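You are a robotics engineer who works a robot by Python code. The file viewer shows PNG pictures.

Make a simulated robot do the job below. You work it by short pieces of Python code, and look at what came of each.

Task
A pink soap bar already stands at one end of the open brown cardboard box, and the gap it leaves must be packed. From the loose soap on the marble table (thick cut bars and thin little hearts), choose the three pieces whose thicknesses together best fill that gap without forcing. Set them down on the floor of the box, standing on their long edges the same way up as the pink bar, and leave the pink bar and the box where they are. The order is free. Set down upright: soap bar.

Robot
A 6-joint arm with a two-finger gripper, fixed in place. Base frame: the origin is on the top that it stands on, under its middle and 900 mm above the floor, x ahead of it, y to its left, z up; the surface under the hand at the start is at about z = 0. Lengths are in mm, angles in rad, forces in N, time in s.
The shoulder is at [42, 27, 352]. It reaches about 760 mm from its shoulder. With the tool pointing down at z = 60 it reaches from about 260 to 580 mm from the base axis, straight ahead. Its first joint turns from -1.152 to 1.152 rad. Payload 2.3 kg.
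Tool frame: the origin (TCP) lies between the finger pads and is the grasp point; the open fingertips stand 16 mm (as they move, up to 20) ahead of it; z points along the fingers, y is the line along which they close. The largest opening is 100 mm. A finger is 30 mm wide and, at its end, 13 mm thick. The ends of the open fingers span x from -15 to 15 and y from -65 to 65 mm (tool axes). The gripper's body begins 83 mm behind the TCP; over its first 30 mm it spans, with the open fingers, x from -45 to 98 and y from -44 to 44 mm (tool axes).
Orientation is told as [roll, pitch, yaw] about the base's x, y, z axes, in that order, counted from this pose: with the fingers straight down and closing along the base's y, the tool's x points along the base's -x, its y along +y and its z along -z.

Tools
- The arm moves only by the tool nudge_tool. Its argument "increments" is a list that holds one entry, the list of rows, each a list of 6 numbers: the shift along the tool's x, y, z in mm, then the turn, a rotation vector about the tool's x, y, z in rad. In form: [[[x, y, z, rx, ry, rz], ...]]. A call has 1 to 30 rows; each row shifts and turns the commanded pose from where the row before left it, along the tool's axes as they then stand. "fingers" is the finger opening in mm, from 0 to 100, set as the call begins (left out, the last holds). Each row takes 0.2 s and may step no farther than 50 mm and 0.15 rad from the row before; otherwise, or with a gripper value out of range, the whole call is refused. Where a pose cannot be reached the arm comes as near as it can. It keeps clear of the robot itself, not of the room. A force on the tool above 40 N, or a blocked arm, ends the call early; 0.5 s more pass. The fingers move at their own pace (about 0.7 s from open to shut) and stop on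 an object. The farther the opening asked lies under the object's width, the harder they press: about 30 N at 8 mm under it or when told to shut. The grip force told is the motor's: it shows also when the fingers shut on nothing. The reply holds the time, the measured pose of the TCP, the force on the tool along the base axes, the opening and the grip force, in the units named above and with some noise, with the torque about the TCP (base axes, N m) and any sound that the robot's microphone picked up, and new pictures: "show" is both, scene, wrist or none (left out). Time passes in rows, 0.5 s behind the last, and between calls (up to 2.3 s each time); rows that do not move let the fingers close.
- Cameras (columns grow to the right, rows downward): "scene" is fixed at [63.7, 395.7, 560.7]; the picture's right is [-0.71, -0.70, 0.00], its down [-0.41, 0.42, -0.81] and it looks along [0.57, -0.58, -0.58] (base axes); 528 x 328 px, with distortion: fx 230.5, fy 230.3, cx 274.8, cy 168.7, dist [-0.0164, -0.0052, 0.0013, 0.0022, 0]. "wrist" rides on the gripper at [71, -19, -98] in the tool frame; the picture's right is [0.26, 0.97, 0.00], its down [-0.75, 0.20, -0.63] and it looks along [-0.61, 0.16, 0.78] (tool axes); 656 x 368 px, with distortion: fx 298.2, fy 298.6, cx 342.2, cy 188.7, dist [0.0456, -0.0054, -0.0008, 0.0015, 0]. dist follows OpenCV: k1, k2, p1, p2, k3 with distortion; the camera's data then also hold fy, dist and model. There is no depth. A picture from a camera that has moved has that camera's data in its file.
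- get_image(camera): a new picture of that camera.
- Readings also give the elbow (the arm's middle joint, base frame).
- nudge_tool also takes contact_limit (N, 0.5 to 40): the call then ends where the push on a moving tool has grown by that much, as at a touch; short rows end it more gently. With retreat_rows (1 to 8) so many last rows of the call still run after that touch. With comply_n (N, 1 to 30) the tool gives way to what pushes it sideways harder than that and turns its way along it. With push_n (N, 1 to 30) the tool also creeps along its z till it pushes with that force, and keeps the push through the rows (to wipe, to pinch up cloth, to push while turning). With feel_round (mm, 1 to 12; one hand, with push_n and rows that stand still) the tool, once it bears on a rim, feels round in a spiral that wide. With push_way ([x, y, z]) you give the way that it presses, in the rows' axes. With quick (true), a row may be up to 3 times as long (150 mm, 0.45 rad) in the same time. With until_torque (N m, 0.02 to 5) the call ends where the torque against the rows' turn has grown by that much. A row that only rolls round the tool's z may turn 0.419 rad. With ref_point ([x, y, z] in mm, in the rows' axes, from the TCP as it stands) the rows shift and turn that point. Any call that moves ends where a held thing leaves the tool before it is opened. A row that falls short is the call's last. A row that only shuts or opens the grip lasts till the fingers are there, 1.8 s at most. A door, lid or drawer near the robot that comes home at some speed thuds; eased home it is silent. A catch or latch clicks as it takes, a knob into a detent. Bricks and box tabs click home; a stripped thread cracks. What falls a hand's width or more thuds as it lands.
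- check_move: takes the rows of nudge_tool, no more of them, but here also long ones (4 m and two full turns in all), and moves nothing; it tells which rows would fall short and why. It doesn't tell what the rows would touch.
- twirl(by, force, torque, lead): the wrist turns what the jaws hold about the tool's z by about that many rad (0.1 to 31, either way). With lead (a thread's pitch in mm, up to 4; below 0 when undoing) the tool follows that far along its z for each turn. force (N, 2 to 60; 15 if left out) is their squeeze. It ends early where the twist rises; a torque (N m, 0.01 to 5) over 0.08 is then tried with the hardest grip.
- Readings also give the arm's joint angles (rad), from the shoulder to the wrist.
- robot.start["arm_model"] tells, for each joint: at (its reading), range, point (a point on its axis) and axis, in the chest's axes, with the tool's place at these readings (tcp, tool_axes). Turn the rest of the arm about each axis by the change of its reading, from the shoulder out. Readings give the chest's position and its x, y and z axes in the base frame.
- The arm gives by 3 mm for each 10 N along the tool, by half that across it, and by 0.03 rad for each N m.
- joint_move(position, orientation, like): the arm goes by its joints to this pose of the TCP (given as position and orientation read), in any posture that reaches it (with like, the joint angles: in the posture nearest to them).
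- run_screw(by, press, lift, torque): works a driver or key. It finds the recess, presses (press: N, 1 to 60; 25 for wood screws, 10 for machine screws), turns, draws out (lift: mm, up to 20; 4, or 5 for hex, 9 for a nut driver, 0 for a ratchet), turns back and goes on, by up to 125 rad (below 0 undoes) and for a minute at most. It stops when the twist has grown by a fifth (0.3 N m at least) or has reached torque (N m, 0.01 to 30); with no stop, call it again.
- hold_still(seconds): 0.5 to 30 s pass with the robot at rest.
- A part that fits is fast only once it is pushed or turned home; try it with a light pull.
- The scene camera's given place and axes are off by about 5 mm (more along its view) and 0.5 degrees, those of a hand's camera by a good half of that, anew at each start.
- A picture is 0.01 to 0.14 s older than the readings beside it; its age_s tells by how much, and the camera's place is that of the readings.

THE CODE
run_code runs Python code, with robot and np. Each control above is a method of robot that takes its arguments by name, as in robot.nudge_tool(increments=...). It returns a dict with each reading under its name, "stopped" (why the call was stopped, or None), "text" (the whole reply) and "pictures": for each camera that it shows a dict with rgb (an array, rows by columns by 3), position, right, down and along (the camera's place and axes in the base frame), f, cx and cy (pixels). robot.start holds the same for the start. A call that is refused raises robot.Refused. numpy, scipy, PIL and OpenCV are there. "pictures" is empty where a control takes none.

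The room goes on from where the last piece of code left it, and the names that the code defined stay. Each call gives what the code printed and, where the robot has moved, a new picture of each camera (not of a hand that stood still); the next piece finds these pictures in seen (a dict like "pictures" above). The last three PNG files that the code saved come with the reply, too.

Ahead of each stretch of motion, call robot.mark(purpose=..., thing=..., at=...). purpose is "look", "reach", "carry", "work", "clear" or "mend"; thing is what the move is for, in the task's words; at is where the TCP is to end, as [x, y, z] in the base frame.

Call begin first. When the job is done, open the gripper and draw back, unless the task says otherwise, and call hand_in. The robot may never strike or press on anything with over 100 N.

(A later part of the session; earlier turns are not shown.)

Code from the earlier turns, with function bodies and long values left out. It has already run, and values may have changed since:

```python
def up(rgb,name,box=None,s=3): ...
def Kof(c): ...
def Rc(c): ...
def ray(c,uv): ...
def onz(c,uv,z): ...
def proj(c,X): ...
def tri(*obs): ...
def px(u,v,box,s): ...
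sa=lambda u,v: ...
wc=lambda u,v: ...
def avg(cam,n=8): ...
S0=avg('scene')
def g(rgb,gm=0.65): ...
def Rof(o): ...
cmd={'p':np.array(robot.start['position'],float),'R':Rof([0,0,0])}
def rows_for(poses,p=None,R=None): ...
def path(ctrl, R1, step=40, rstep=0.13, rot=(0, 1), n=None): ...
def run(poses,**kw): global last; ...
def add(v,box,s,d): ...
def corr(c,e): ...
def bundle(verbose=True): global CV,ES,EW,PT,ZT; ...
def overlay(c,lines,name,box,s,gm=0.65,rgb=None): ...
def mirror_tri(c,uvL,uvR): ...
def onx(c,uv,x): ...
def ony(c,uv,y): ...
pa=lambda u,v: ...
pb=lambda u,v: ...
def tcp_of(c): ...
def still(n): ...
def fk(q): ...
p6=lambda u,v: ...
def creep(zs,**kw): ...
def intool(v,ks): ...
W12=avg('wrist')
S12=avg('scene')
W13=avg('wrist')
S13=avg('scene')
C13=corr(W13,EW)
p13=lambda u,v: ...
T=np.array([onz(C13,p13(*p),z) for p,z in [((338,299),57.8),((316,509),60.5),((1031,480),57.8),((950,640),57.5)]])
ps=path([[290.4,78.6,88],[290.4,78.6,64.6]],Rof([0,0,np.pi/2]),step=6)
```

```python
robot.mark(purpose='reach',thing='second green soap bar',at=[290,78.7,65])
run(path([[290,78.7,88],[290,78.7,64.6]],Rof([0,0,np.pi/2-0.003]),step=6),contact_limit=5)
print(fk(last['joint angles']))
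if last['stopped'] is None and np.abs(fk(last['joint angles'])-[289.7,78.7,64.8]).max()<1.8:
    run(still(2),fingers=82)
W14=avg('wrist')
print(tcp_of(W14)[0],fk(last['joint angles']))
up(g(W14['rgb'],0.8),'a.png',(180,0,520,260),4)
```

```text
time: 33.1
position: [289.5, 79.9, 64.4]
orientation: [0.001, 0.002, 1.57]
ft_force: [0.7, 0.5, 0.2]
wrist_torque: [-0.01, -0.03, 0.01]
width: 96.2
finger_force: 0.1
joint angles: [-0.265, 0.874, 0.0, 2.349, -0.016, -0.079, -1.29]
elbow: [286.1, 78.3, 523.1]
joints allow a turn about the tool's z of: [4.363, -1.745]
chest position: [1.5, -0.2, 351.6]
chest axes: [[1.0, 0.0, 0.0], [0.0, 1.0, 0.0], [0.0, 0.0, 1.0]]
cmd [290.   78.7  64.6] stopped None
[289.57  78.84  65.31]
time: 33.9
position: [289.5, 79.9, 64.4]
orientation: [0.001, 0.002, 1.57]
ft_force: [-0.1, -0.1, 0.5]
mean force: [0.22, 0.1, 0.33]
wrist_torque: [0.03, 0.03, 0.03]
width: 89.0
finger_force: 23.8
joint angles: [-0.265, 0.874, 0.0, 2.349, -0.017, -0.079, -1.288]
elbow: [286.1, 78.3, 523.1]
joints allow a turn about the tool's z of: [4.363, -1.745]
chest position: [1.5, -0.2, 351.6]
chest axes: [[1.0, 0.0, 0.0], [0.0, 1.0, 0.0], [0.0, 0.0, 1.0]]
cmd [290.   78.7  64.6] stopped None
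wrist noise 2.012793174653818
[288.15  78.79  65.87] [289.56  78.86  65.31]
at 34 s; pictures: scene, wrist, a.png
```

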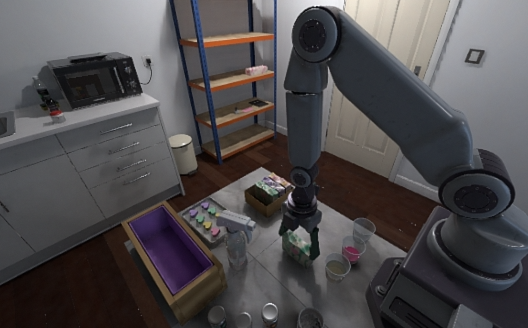

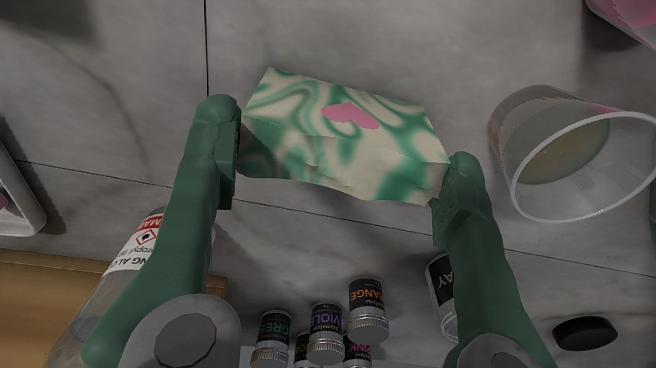

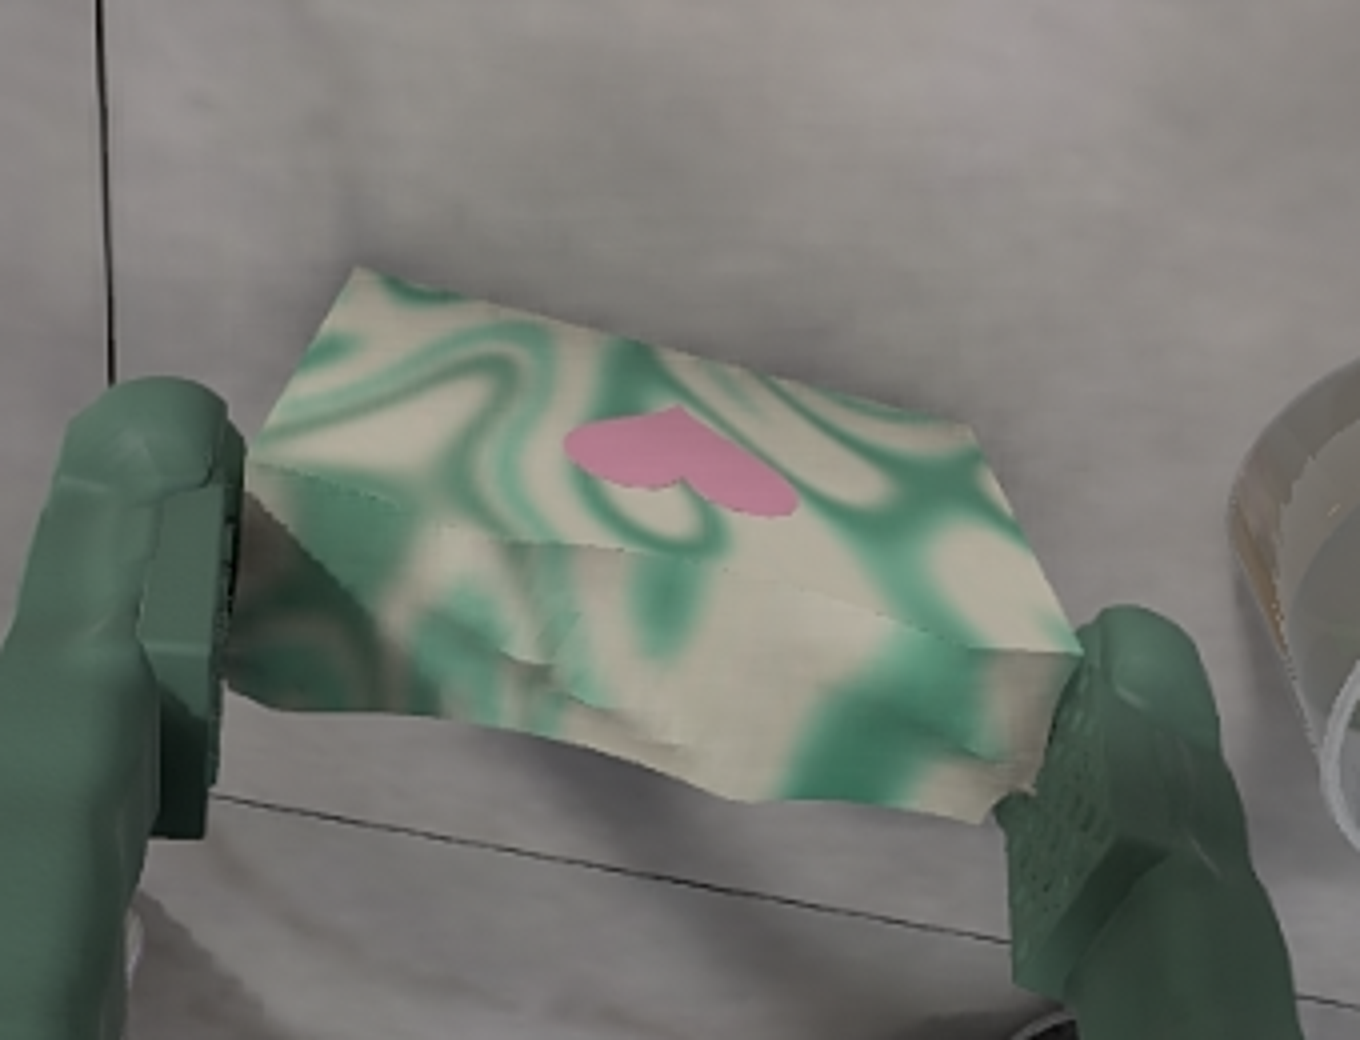

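```python
robot.mark(purpose='carry',thing='second green soap bar',at=[500.7,22.5,69])
ps=path([[290,78.7,175],[310,68,185],[490,24,185],[500.7,22.5,147]],Rof([0,0,np.pi/2+0.001]),step=32)
run(ps+[ps[-1]])
W15=avg('wrist');S15=avg('scene')
print(tcp_of(W15)[0],fk(last['joint angles']))
up(g(W15['rgb'],0.7),'a.png',(180,0,520,260),4)
up(g(S15['rgb'],0.6),'b.png',(225,130,315,220),12)
```

```text
time: 36.4
position: [501.3, 23.3, 145.7]
orientation: [0.003, 0.002, 1.57]
ft_force: [0.4, 0.9, -1.4]
wrist_torque: [-0.01, -0.01, 0.02]
width: 89.0
finger_force: 23.6
joint angles: [-0.047, 0.946, 0.0, 1.37, 0.002, 0.829, -1.525]
elbow: [305.3, 14.1, 502.2]
joints allow a turn about the tool's z of: [4.538, -1.396]
chest position: [1.5, -0.2, 351.6]
chest axes: [[1.0, 0.0, 0.0], [0.0, 1.0, 0.0], [0.0, 0.0, 1.0]]
cmd [500.7  22.5 147. ] stopped None
wrist noise 2.0595447168789063
scene noise 0.7214892006804011
[500.3   22.86 146.17] [501.02  23.85 145.96]
at 36 s; pictures: scene, wrist, a.png, b.png
```

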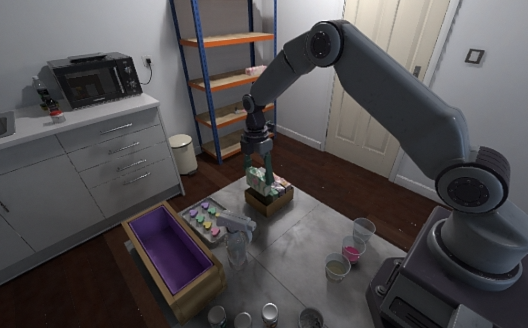

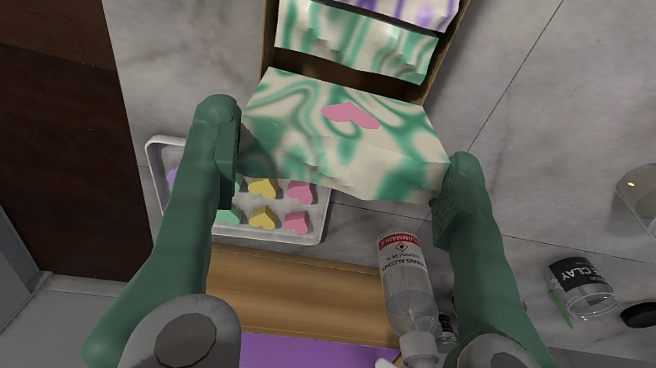

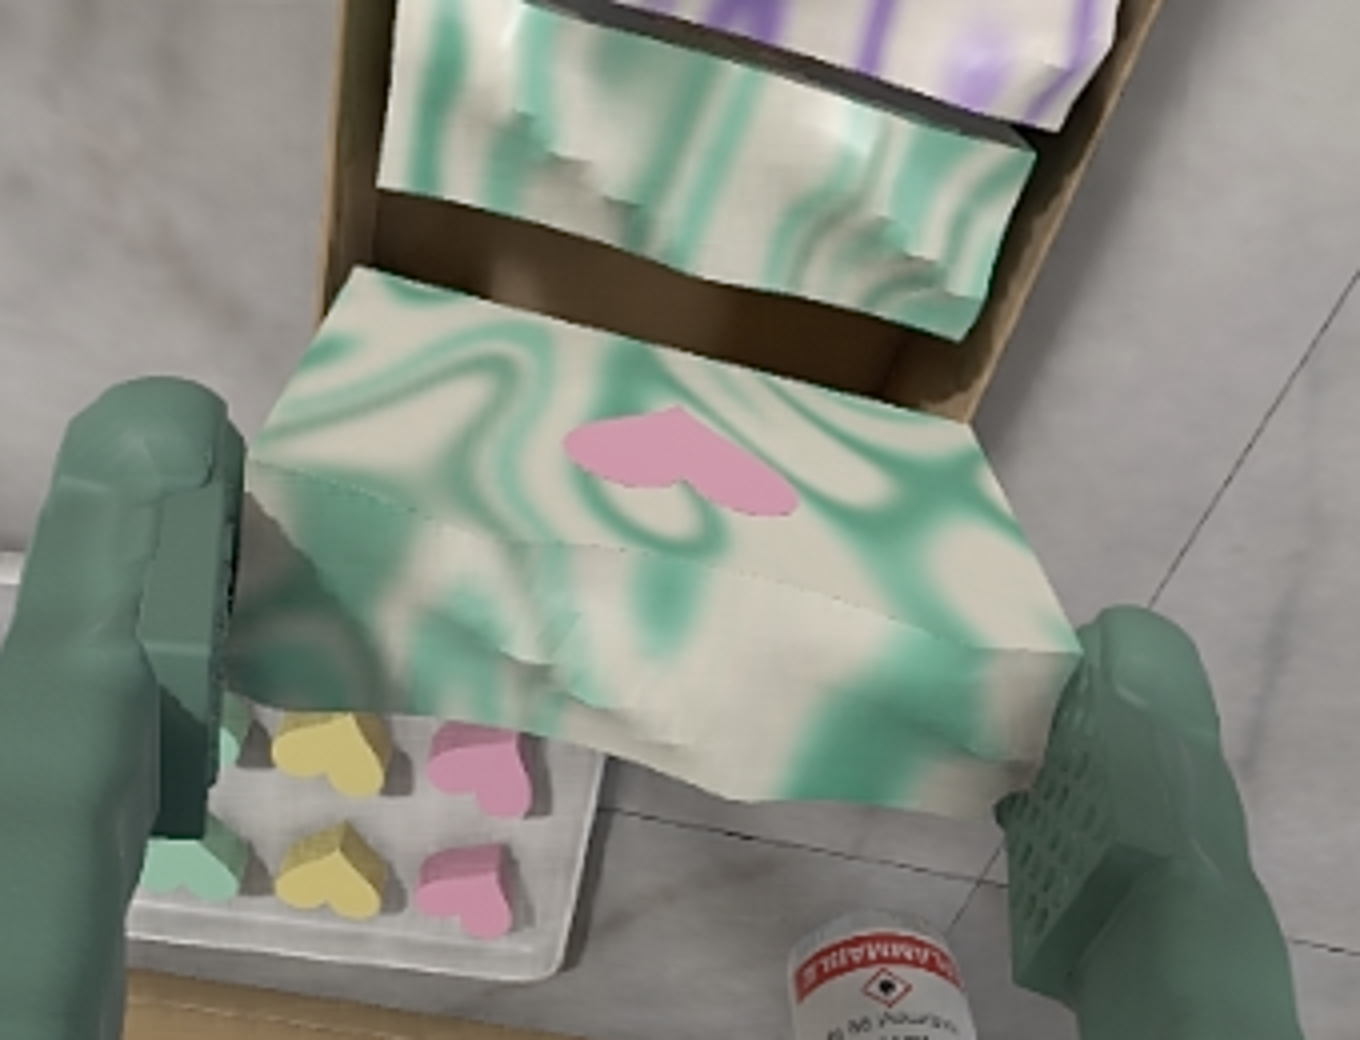

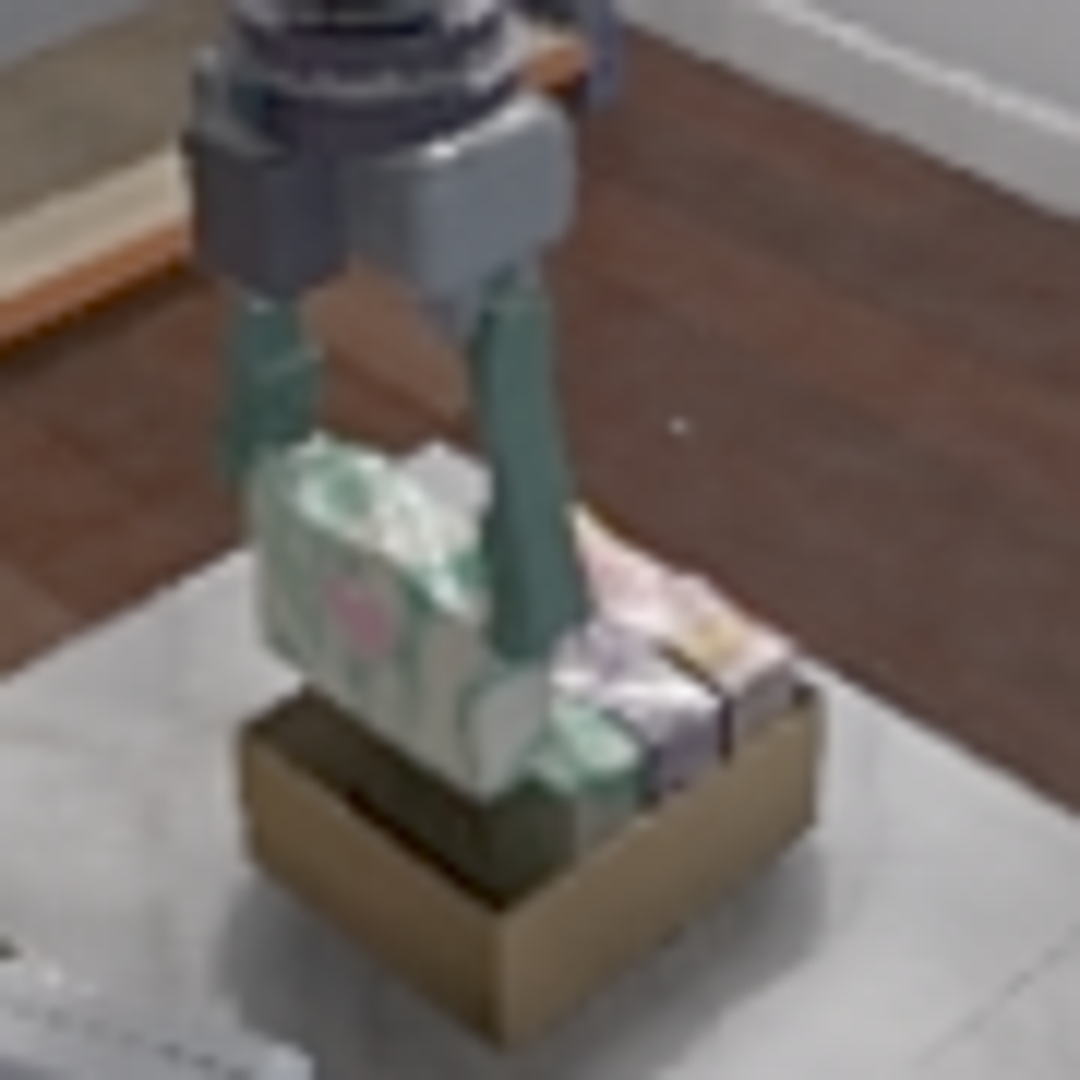

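```python
C15=corr(W15,EW); C14=corr(W14,EW); C12=corr(W12,EW)
print('g2',[onz(C15,p6(*p),PT[k][2]+4.1) for k,p in dict(g2c=(377,187),g2a=(960,343),g2b=(1036,152)).items()])
B=[onz(C14,p6(*p),ZT) for p in [(356,265),(971,425)]]+[onz(C14,p6(*p),z) for p,z in [((244,461),57.8),((1081,653),57.8),((981,825),57.5)]]
print('bar',[(b-C14['position'])@Rc(C14).T@Rc(C15)+C15['position'] for b in B])
print('W12: g2',[onz(C12,p6(*p),PT[k][2]+4.1) for k,p in dict(g2c=(226,688),g2a=(993,828)).items()],'rim outer',[onz(C12,p6(*p),50) for p in [(210,840),(932,968)]])
```

```text
g2 [array([545.5 ,   4.15,  64.62]), array([457.51,   4.16,  63.58]), array([457.66, -22.16,  61.48])]
bar [array([545.04,   9.81,  80.06]), array([456.74,   9.9 ,  80.03]), array([544.98,   9.91, 138.12]), array([457.02,  10.04, 138.08]), array([456.6 ,  36.06, 137.79])]
W12: g2 [array([545.59,   5.42,  64.62]), array([456.73,   4.38,  63.58])] rim outer [array([550.21,  43.82,  50.  ]), array([445.07,  43.67,  50.  ])]
at 36 s; pictures: none, as the robot has not moved
```

```python
robot.mark(purpose='carry',thing='second green soap bar',at=[500.7,21.8,69])
run(path([[500.7,21.8,130],[500.7,21.8,74]],Rof([0,0,np.pi/2+0.002]),step=13))
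assert last['stopped'] is None and last['ft_force'][2]<0.5
creep([72.6,71.4,70.4,69.6,68.9,68.4,68.1,68.1],contact_limit=3)
W16=avg('wrist');S16=avg('scene')
print(tcp_of(W16)[0],fk(last['joint angles']))
up(g(W16['rgb'],0.7),'a.png',(180,0,520,260),4)
up(g(S16['rgb'],0.6),'b.png',(225,130,315,220),12)
```

```text
time: 38.3
position: [500.6, 23.8, 71.9]
orientation: [0.001, 0.002, 1.57]
ft_force: [-0.9, 0.2, -1.4]
wrist_torque: [0.04, -0.01, -0.01]
width: 89.0
finger_force: 23.7
joint angles: [-0.045, 1.117, 0.0, 1.342, 0.002, 0.684, -1.527]
elbow: [327.3, 14.6, 458.5]
joints allow a turn about the tool's z of: [4.538, -1.396]
chest position: [1.5, -0.2, 351.6]
chest axes: [[1.0, 0.0, 0.0], [0.0, 1.0, 0.0], [0.0, 0.0, 1.0]]
cmd [500.7  21.8  74. ] stopped None
time: 40.2
position: [498.8, 23.6, 69.9]
orientation: [0.001, 0.0, 1.57]
ft_force: [-0.3, -0.3, 0.3]
wrist_torque: [0.03, -0.02, 0.03]
width: 89.0
finger_force: 23.9
joint angles: [-0.044, 1.126, 0.0, 1.344, 0.002, 0.674, -1.527]
elbow: [326.7, 16.6, 455.8]
joints allow a turn about the tool's z of: [4.538, -1.396]
chest position: [1.5, -0.2, 351.6]
chest axes: [[1.0, 0.0, 0.0], [0.0, 1.0, 0.0], [0.0, 0.0, 1.0]]
stopped in row 7: the force on the tool changed by as much as was asked; the commanded pose now lies on the row's line, as far along as the tool got
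cmd [500.7  21.8  68.1] stopped stopped in row 7: the force on the tool changed by as much as was asked; the commanded pose now lies on the row's line, as far along as the tool got
wrist noise 1.2693987847073303
scene noise 0.7228727589399074
[498.2   22.07  69.72] [499.82  22.24  69.26]
at 40 s; pictures: scene, wrist, a.png, b.png
```

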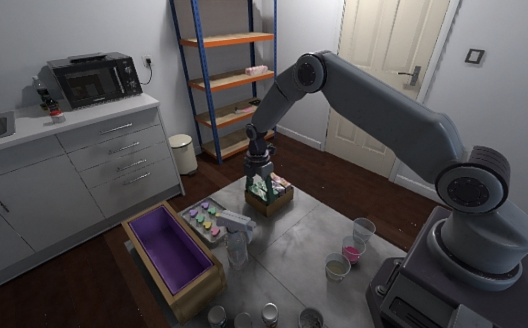

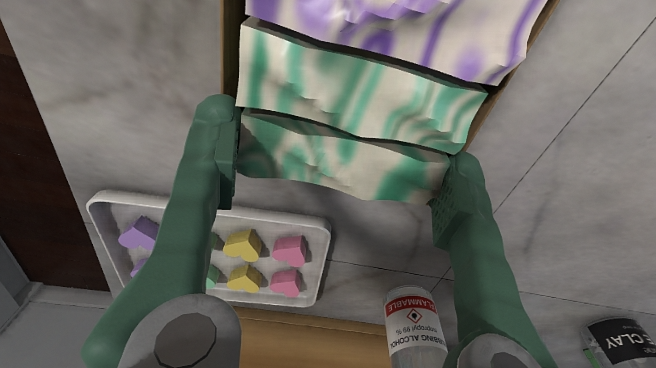

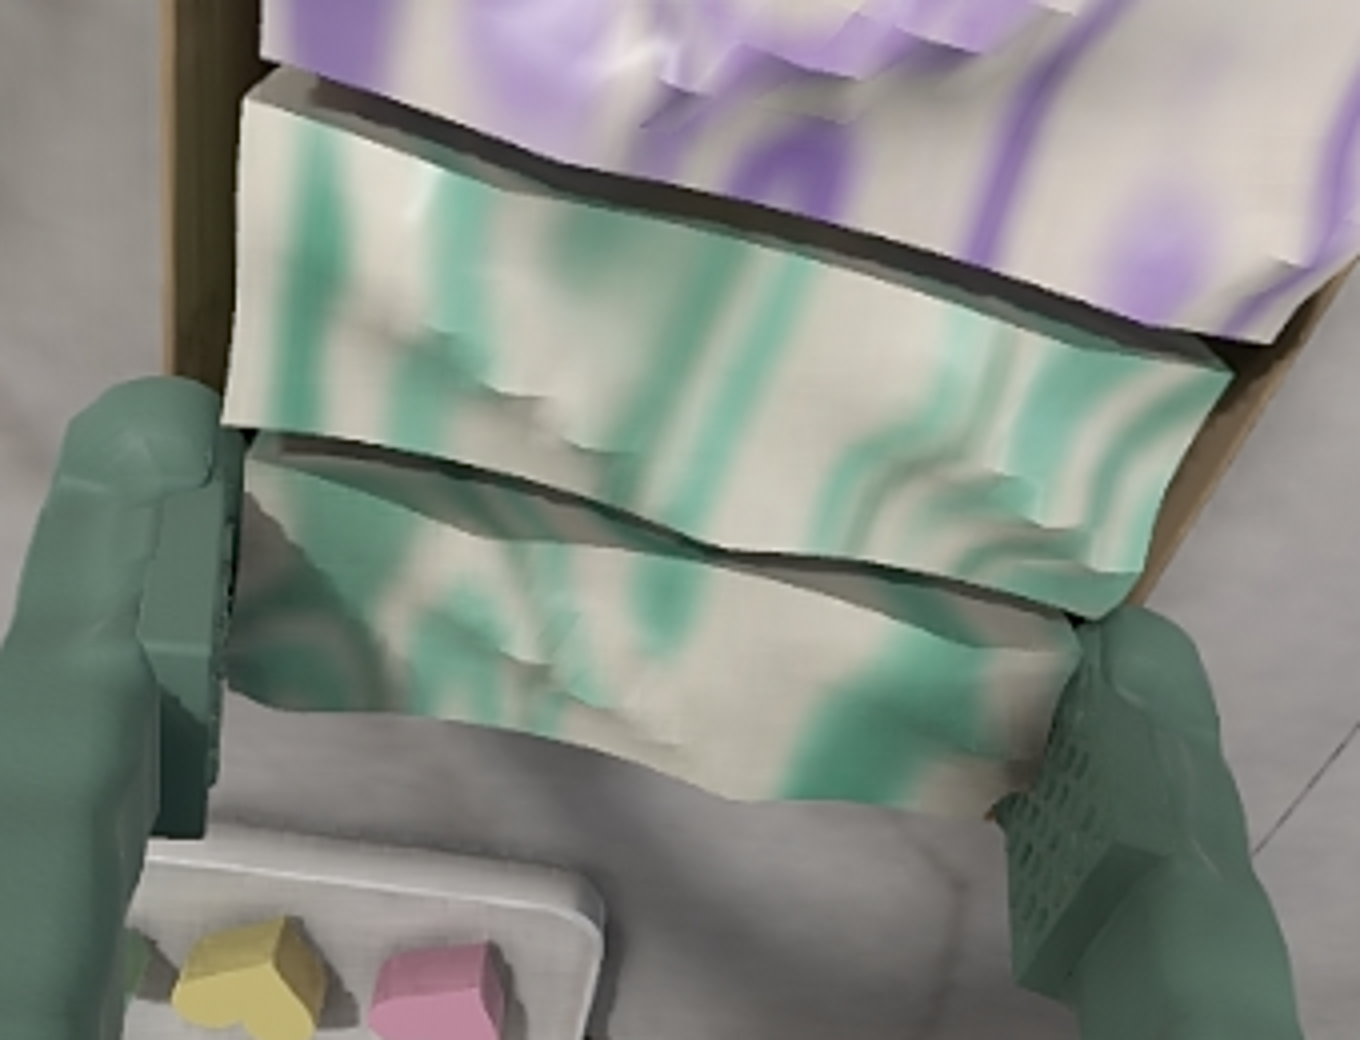

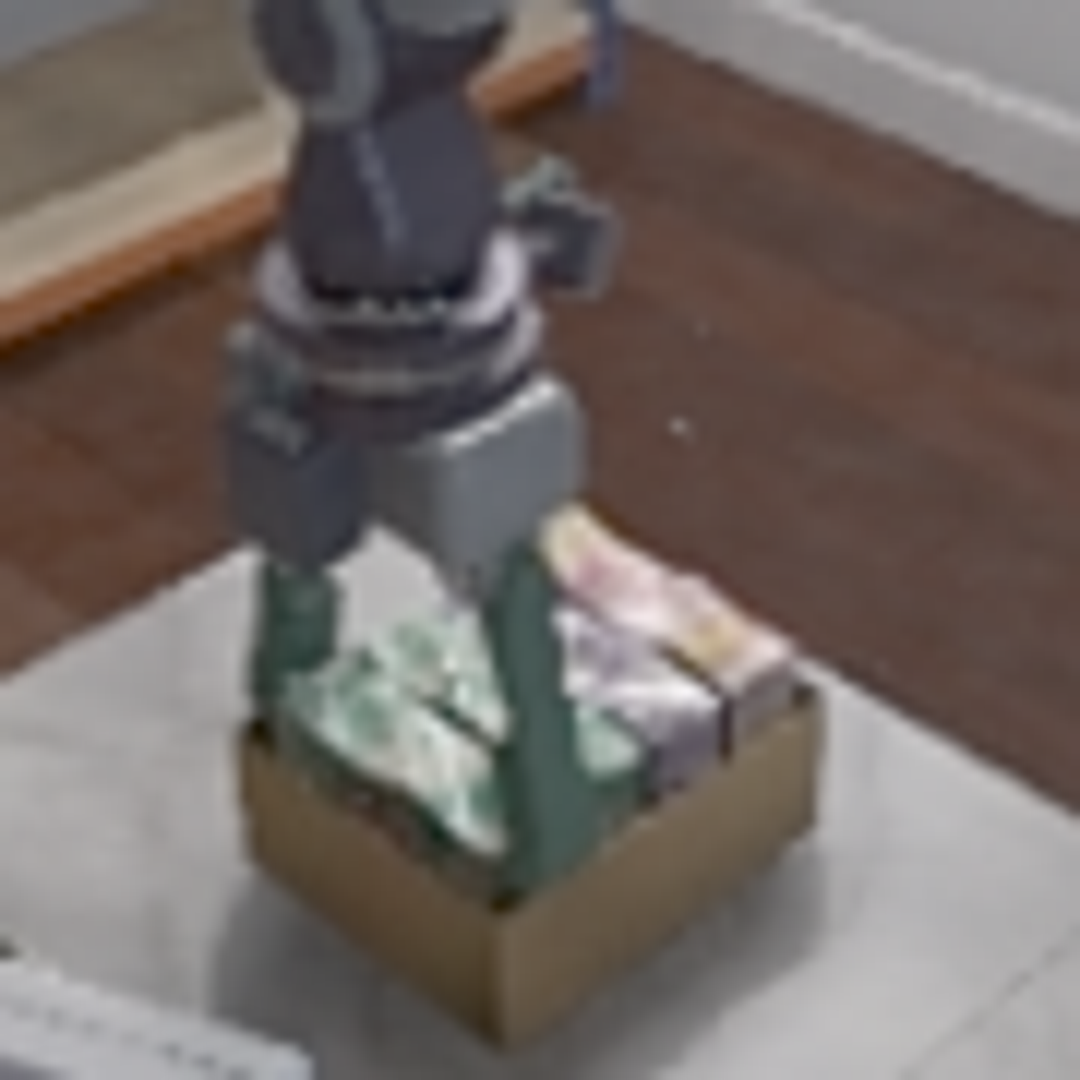

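```python
cmd['p'][2]=69.2
robot.mark(purpose='clear',thing='second green soap bar',at=[480,-55,210])
run(still(1),fingers=97)
assert last['width']>95
run(path([[500.7,21.8,140],[500,20,175],[480,-55,210]],cmd['R'],step=36),fingers=100)
W17=avg('wrist');S17=avg('scene')
C17=corr(W17,EW)
L=[([PT[k] for k in ['rnp','rnf','rff']],'red'),([PT[k] for k in ['knf','kff','kfw','knw','knf']],'blue')]
overlay(C17,L,'a.png',(200,0,440,190),5.5,0.7)
up(g(np.hstack([S0['rgb'][160:328,170:390],S17['rgb'][160:328,170:390]]),0.6),'b.png',None,3.4)
up(g(S17['rgb'],0.6),'c.png',(232,160,307,225),14)
```

```text
time: 40.7
position: [498.8, 23.6, 69.9]
orientation: [0.001, 0.0, 1.57]
ft_force: [-0.4, 0.5, -0.1]
mean force: [-0.14, 0.02, 0.07]
wrist_torque: [-0.03, -0.03, -0.02]
width: 97.3
finger_force: 0.1
joint angles: [-0.044, 1.126, 0.0, 1.344, 0.002, 0.674, -1.529]
elbow: [326.7, 16.6, 455.8]
joints allow a turn about the tool's z of: [4.538, -1.396]
chest position: [1.5, -0.2, 351.6]
chest axes: [[1.0, 0.0, 0.0], [0.0, 1.0, 0.0], [0.0, 0.0, 1.0]]
cmd [500.7  21.8  69.2] stopped None
time: 42.5
position: [479.2, -52.9, 206.9]
orientation: [0.001, 0.0, 1.57]
ft_force: [-0.5, 0.8, 0.0]
wrist_torque: [0.03, 0.01, 0.0]
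width: 97.3
finger_force: 0.1
joint angles: [0.11, 0.764, 0.0, 1.466, 0.003, 0.915, -1.684]
elbow: [271.4, -31.2, 549.4]
joints allow a turn about the tool's z of: [4.538, -1.222]
chest position: [1.5, -0.2, 351.6]
chest axes: [[1.0, 0.0, 0.0], [0.0, 1.0, 0.0], [0.0, 0.0, 1.0]]
cmd [480. -55. 210.] stopped None
wrist noise 1.6796453412322954
scene noise 0.7214952523315207
at 43 s; pictures: scene, wrist, a.png, b.png, c.png
```

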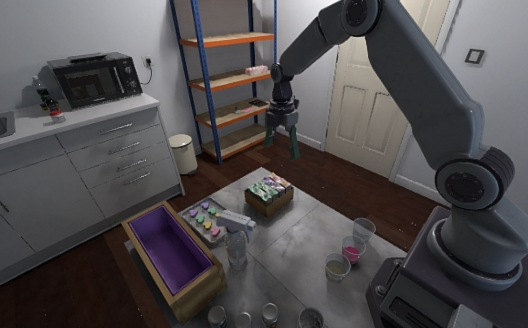

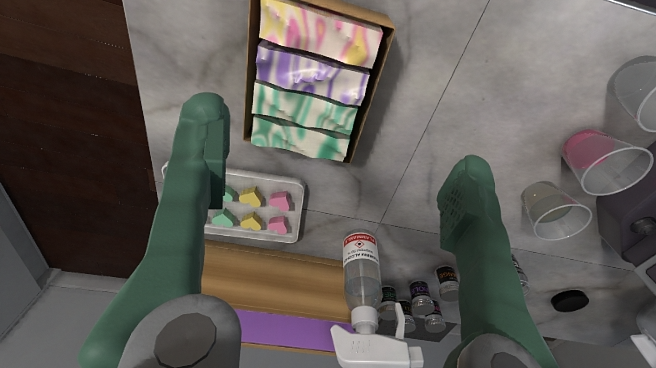

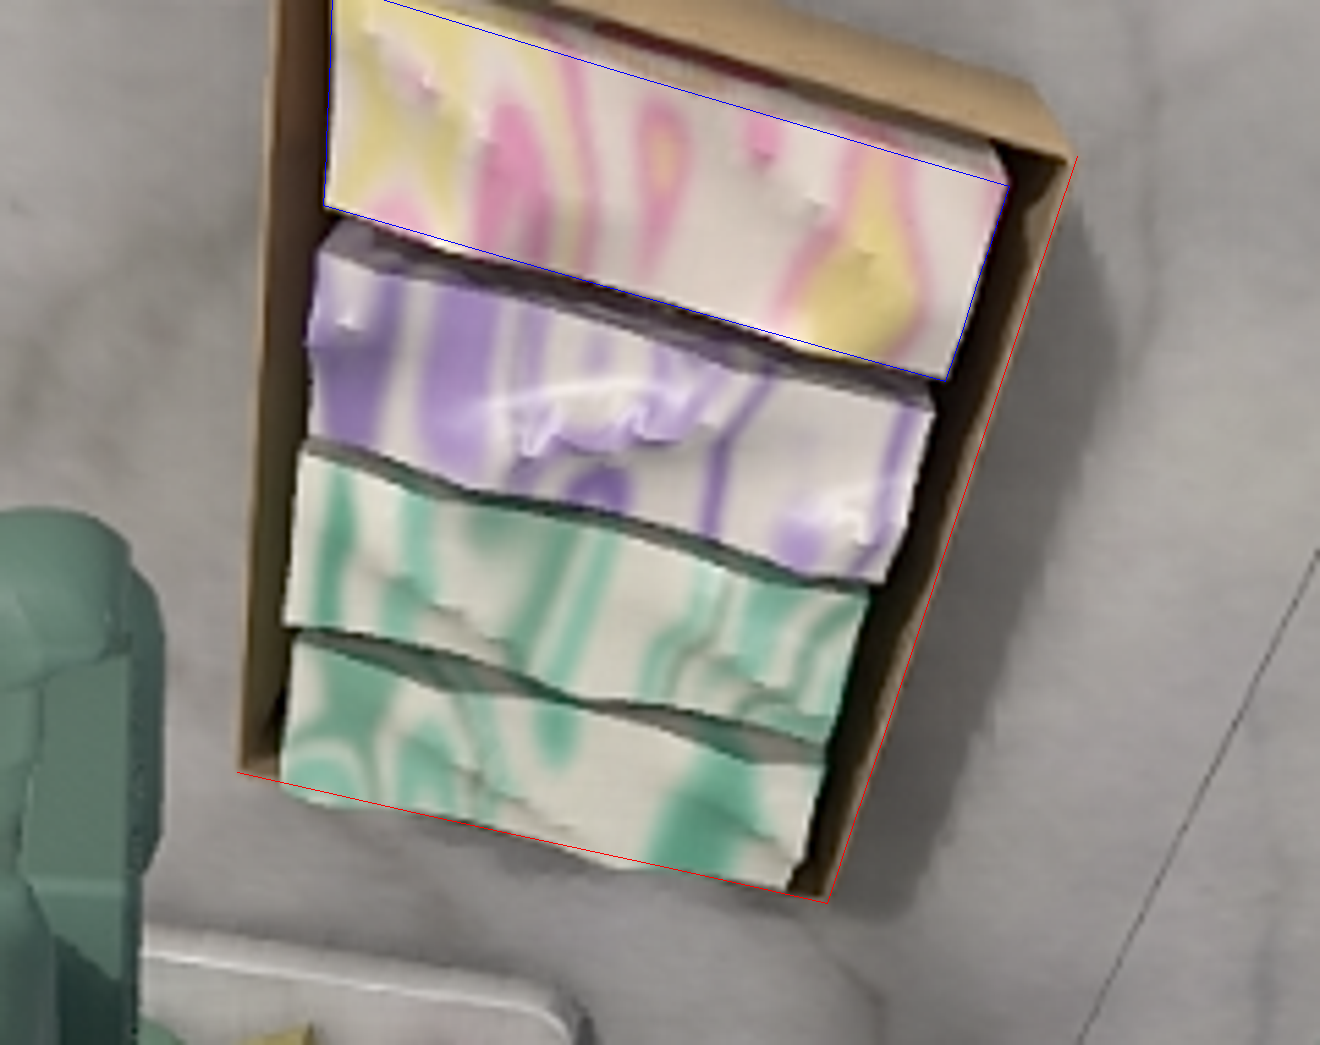

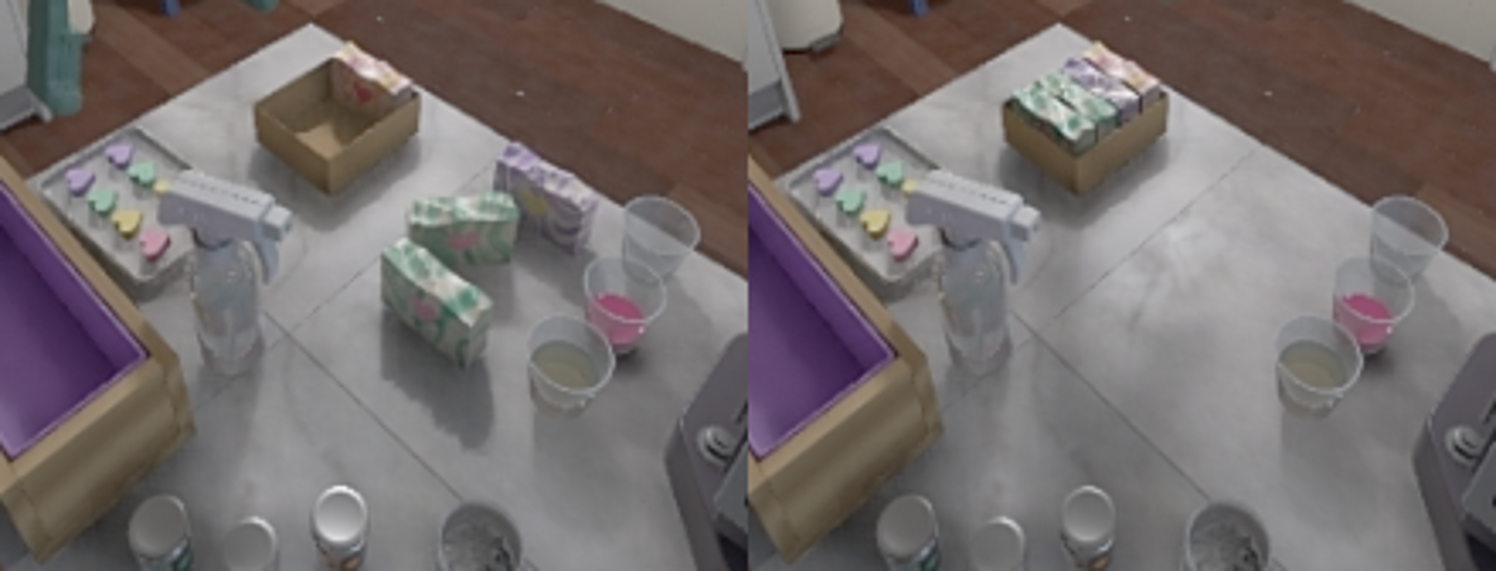

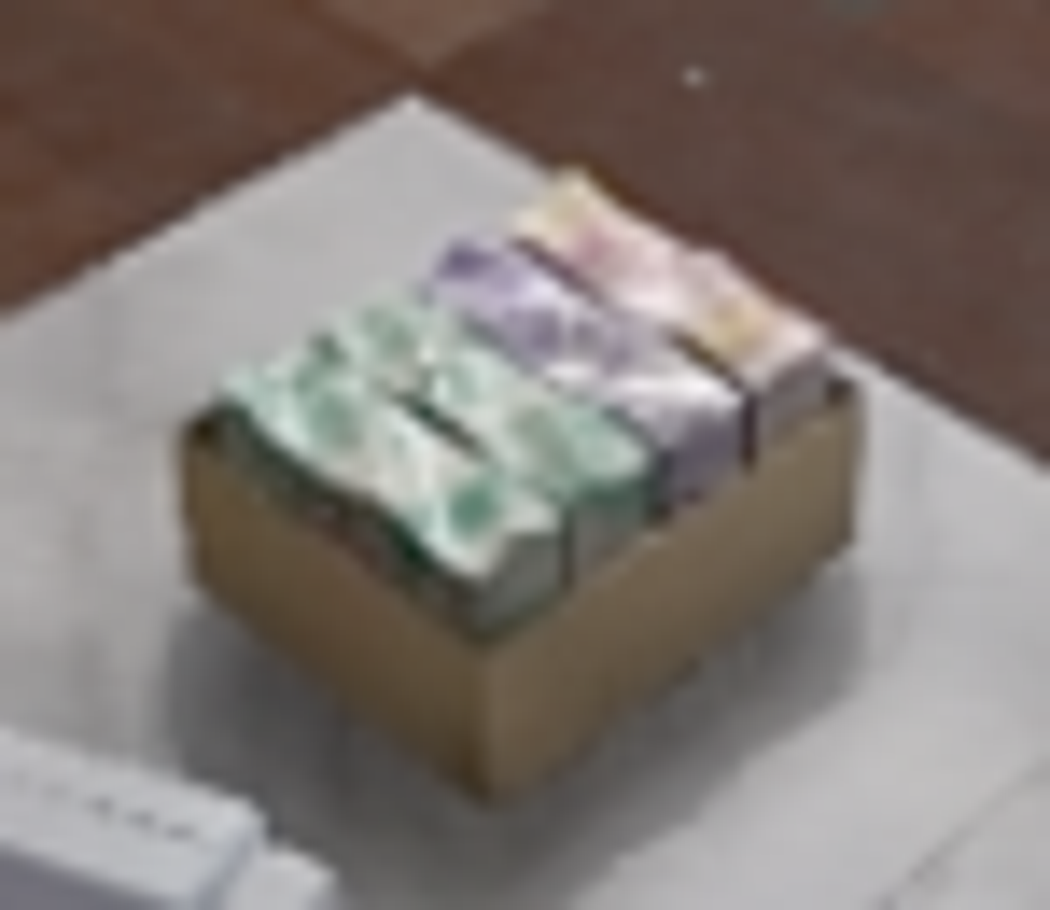

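Request:
hand_in()

```text
Handed in.
```

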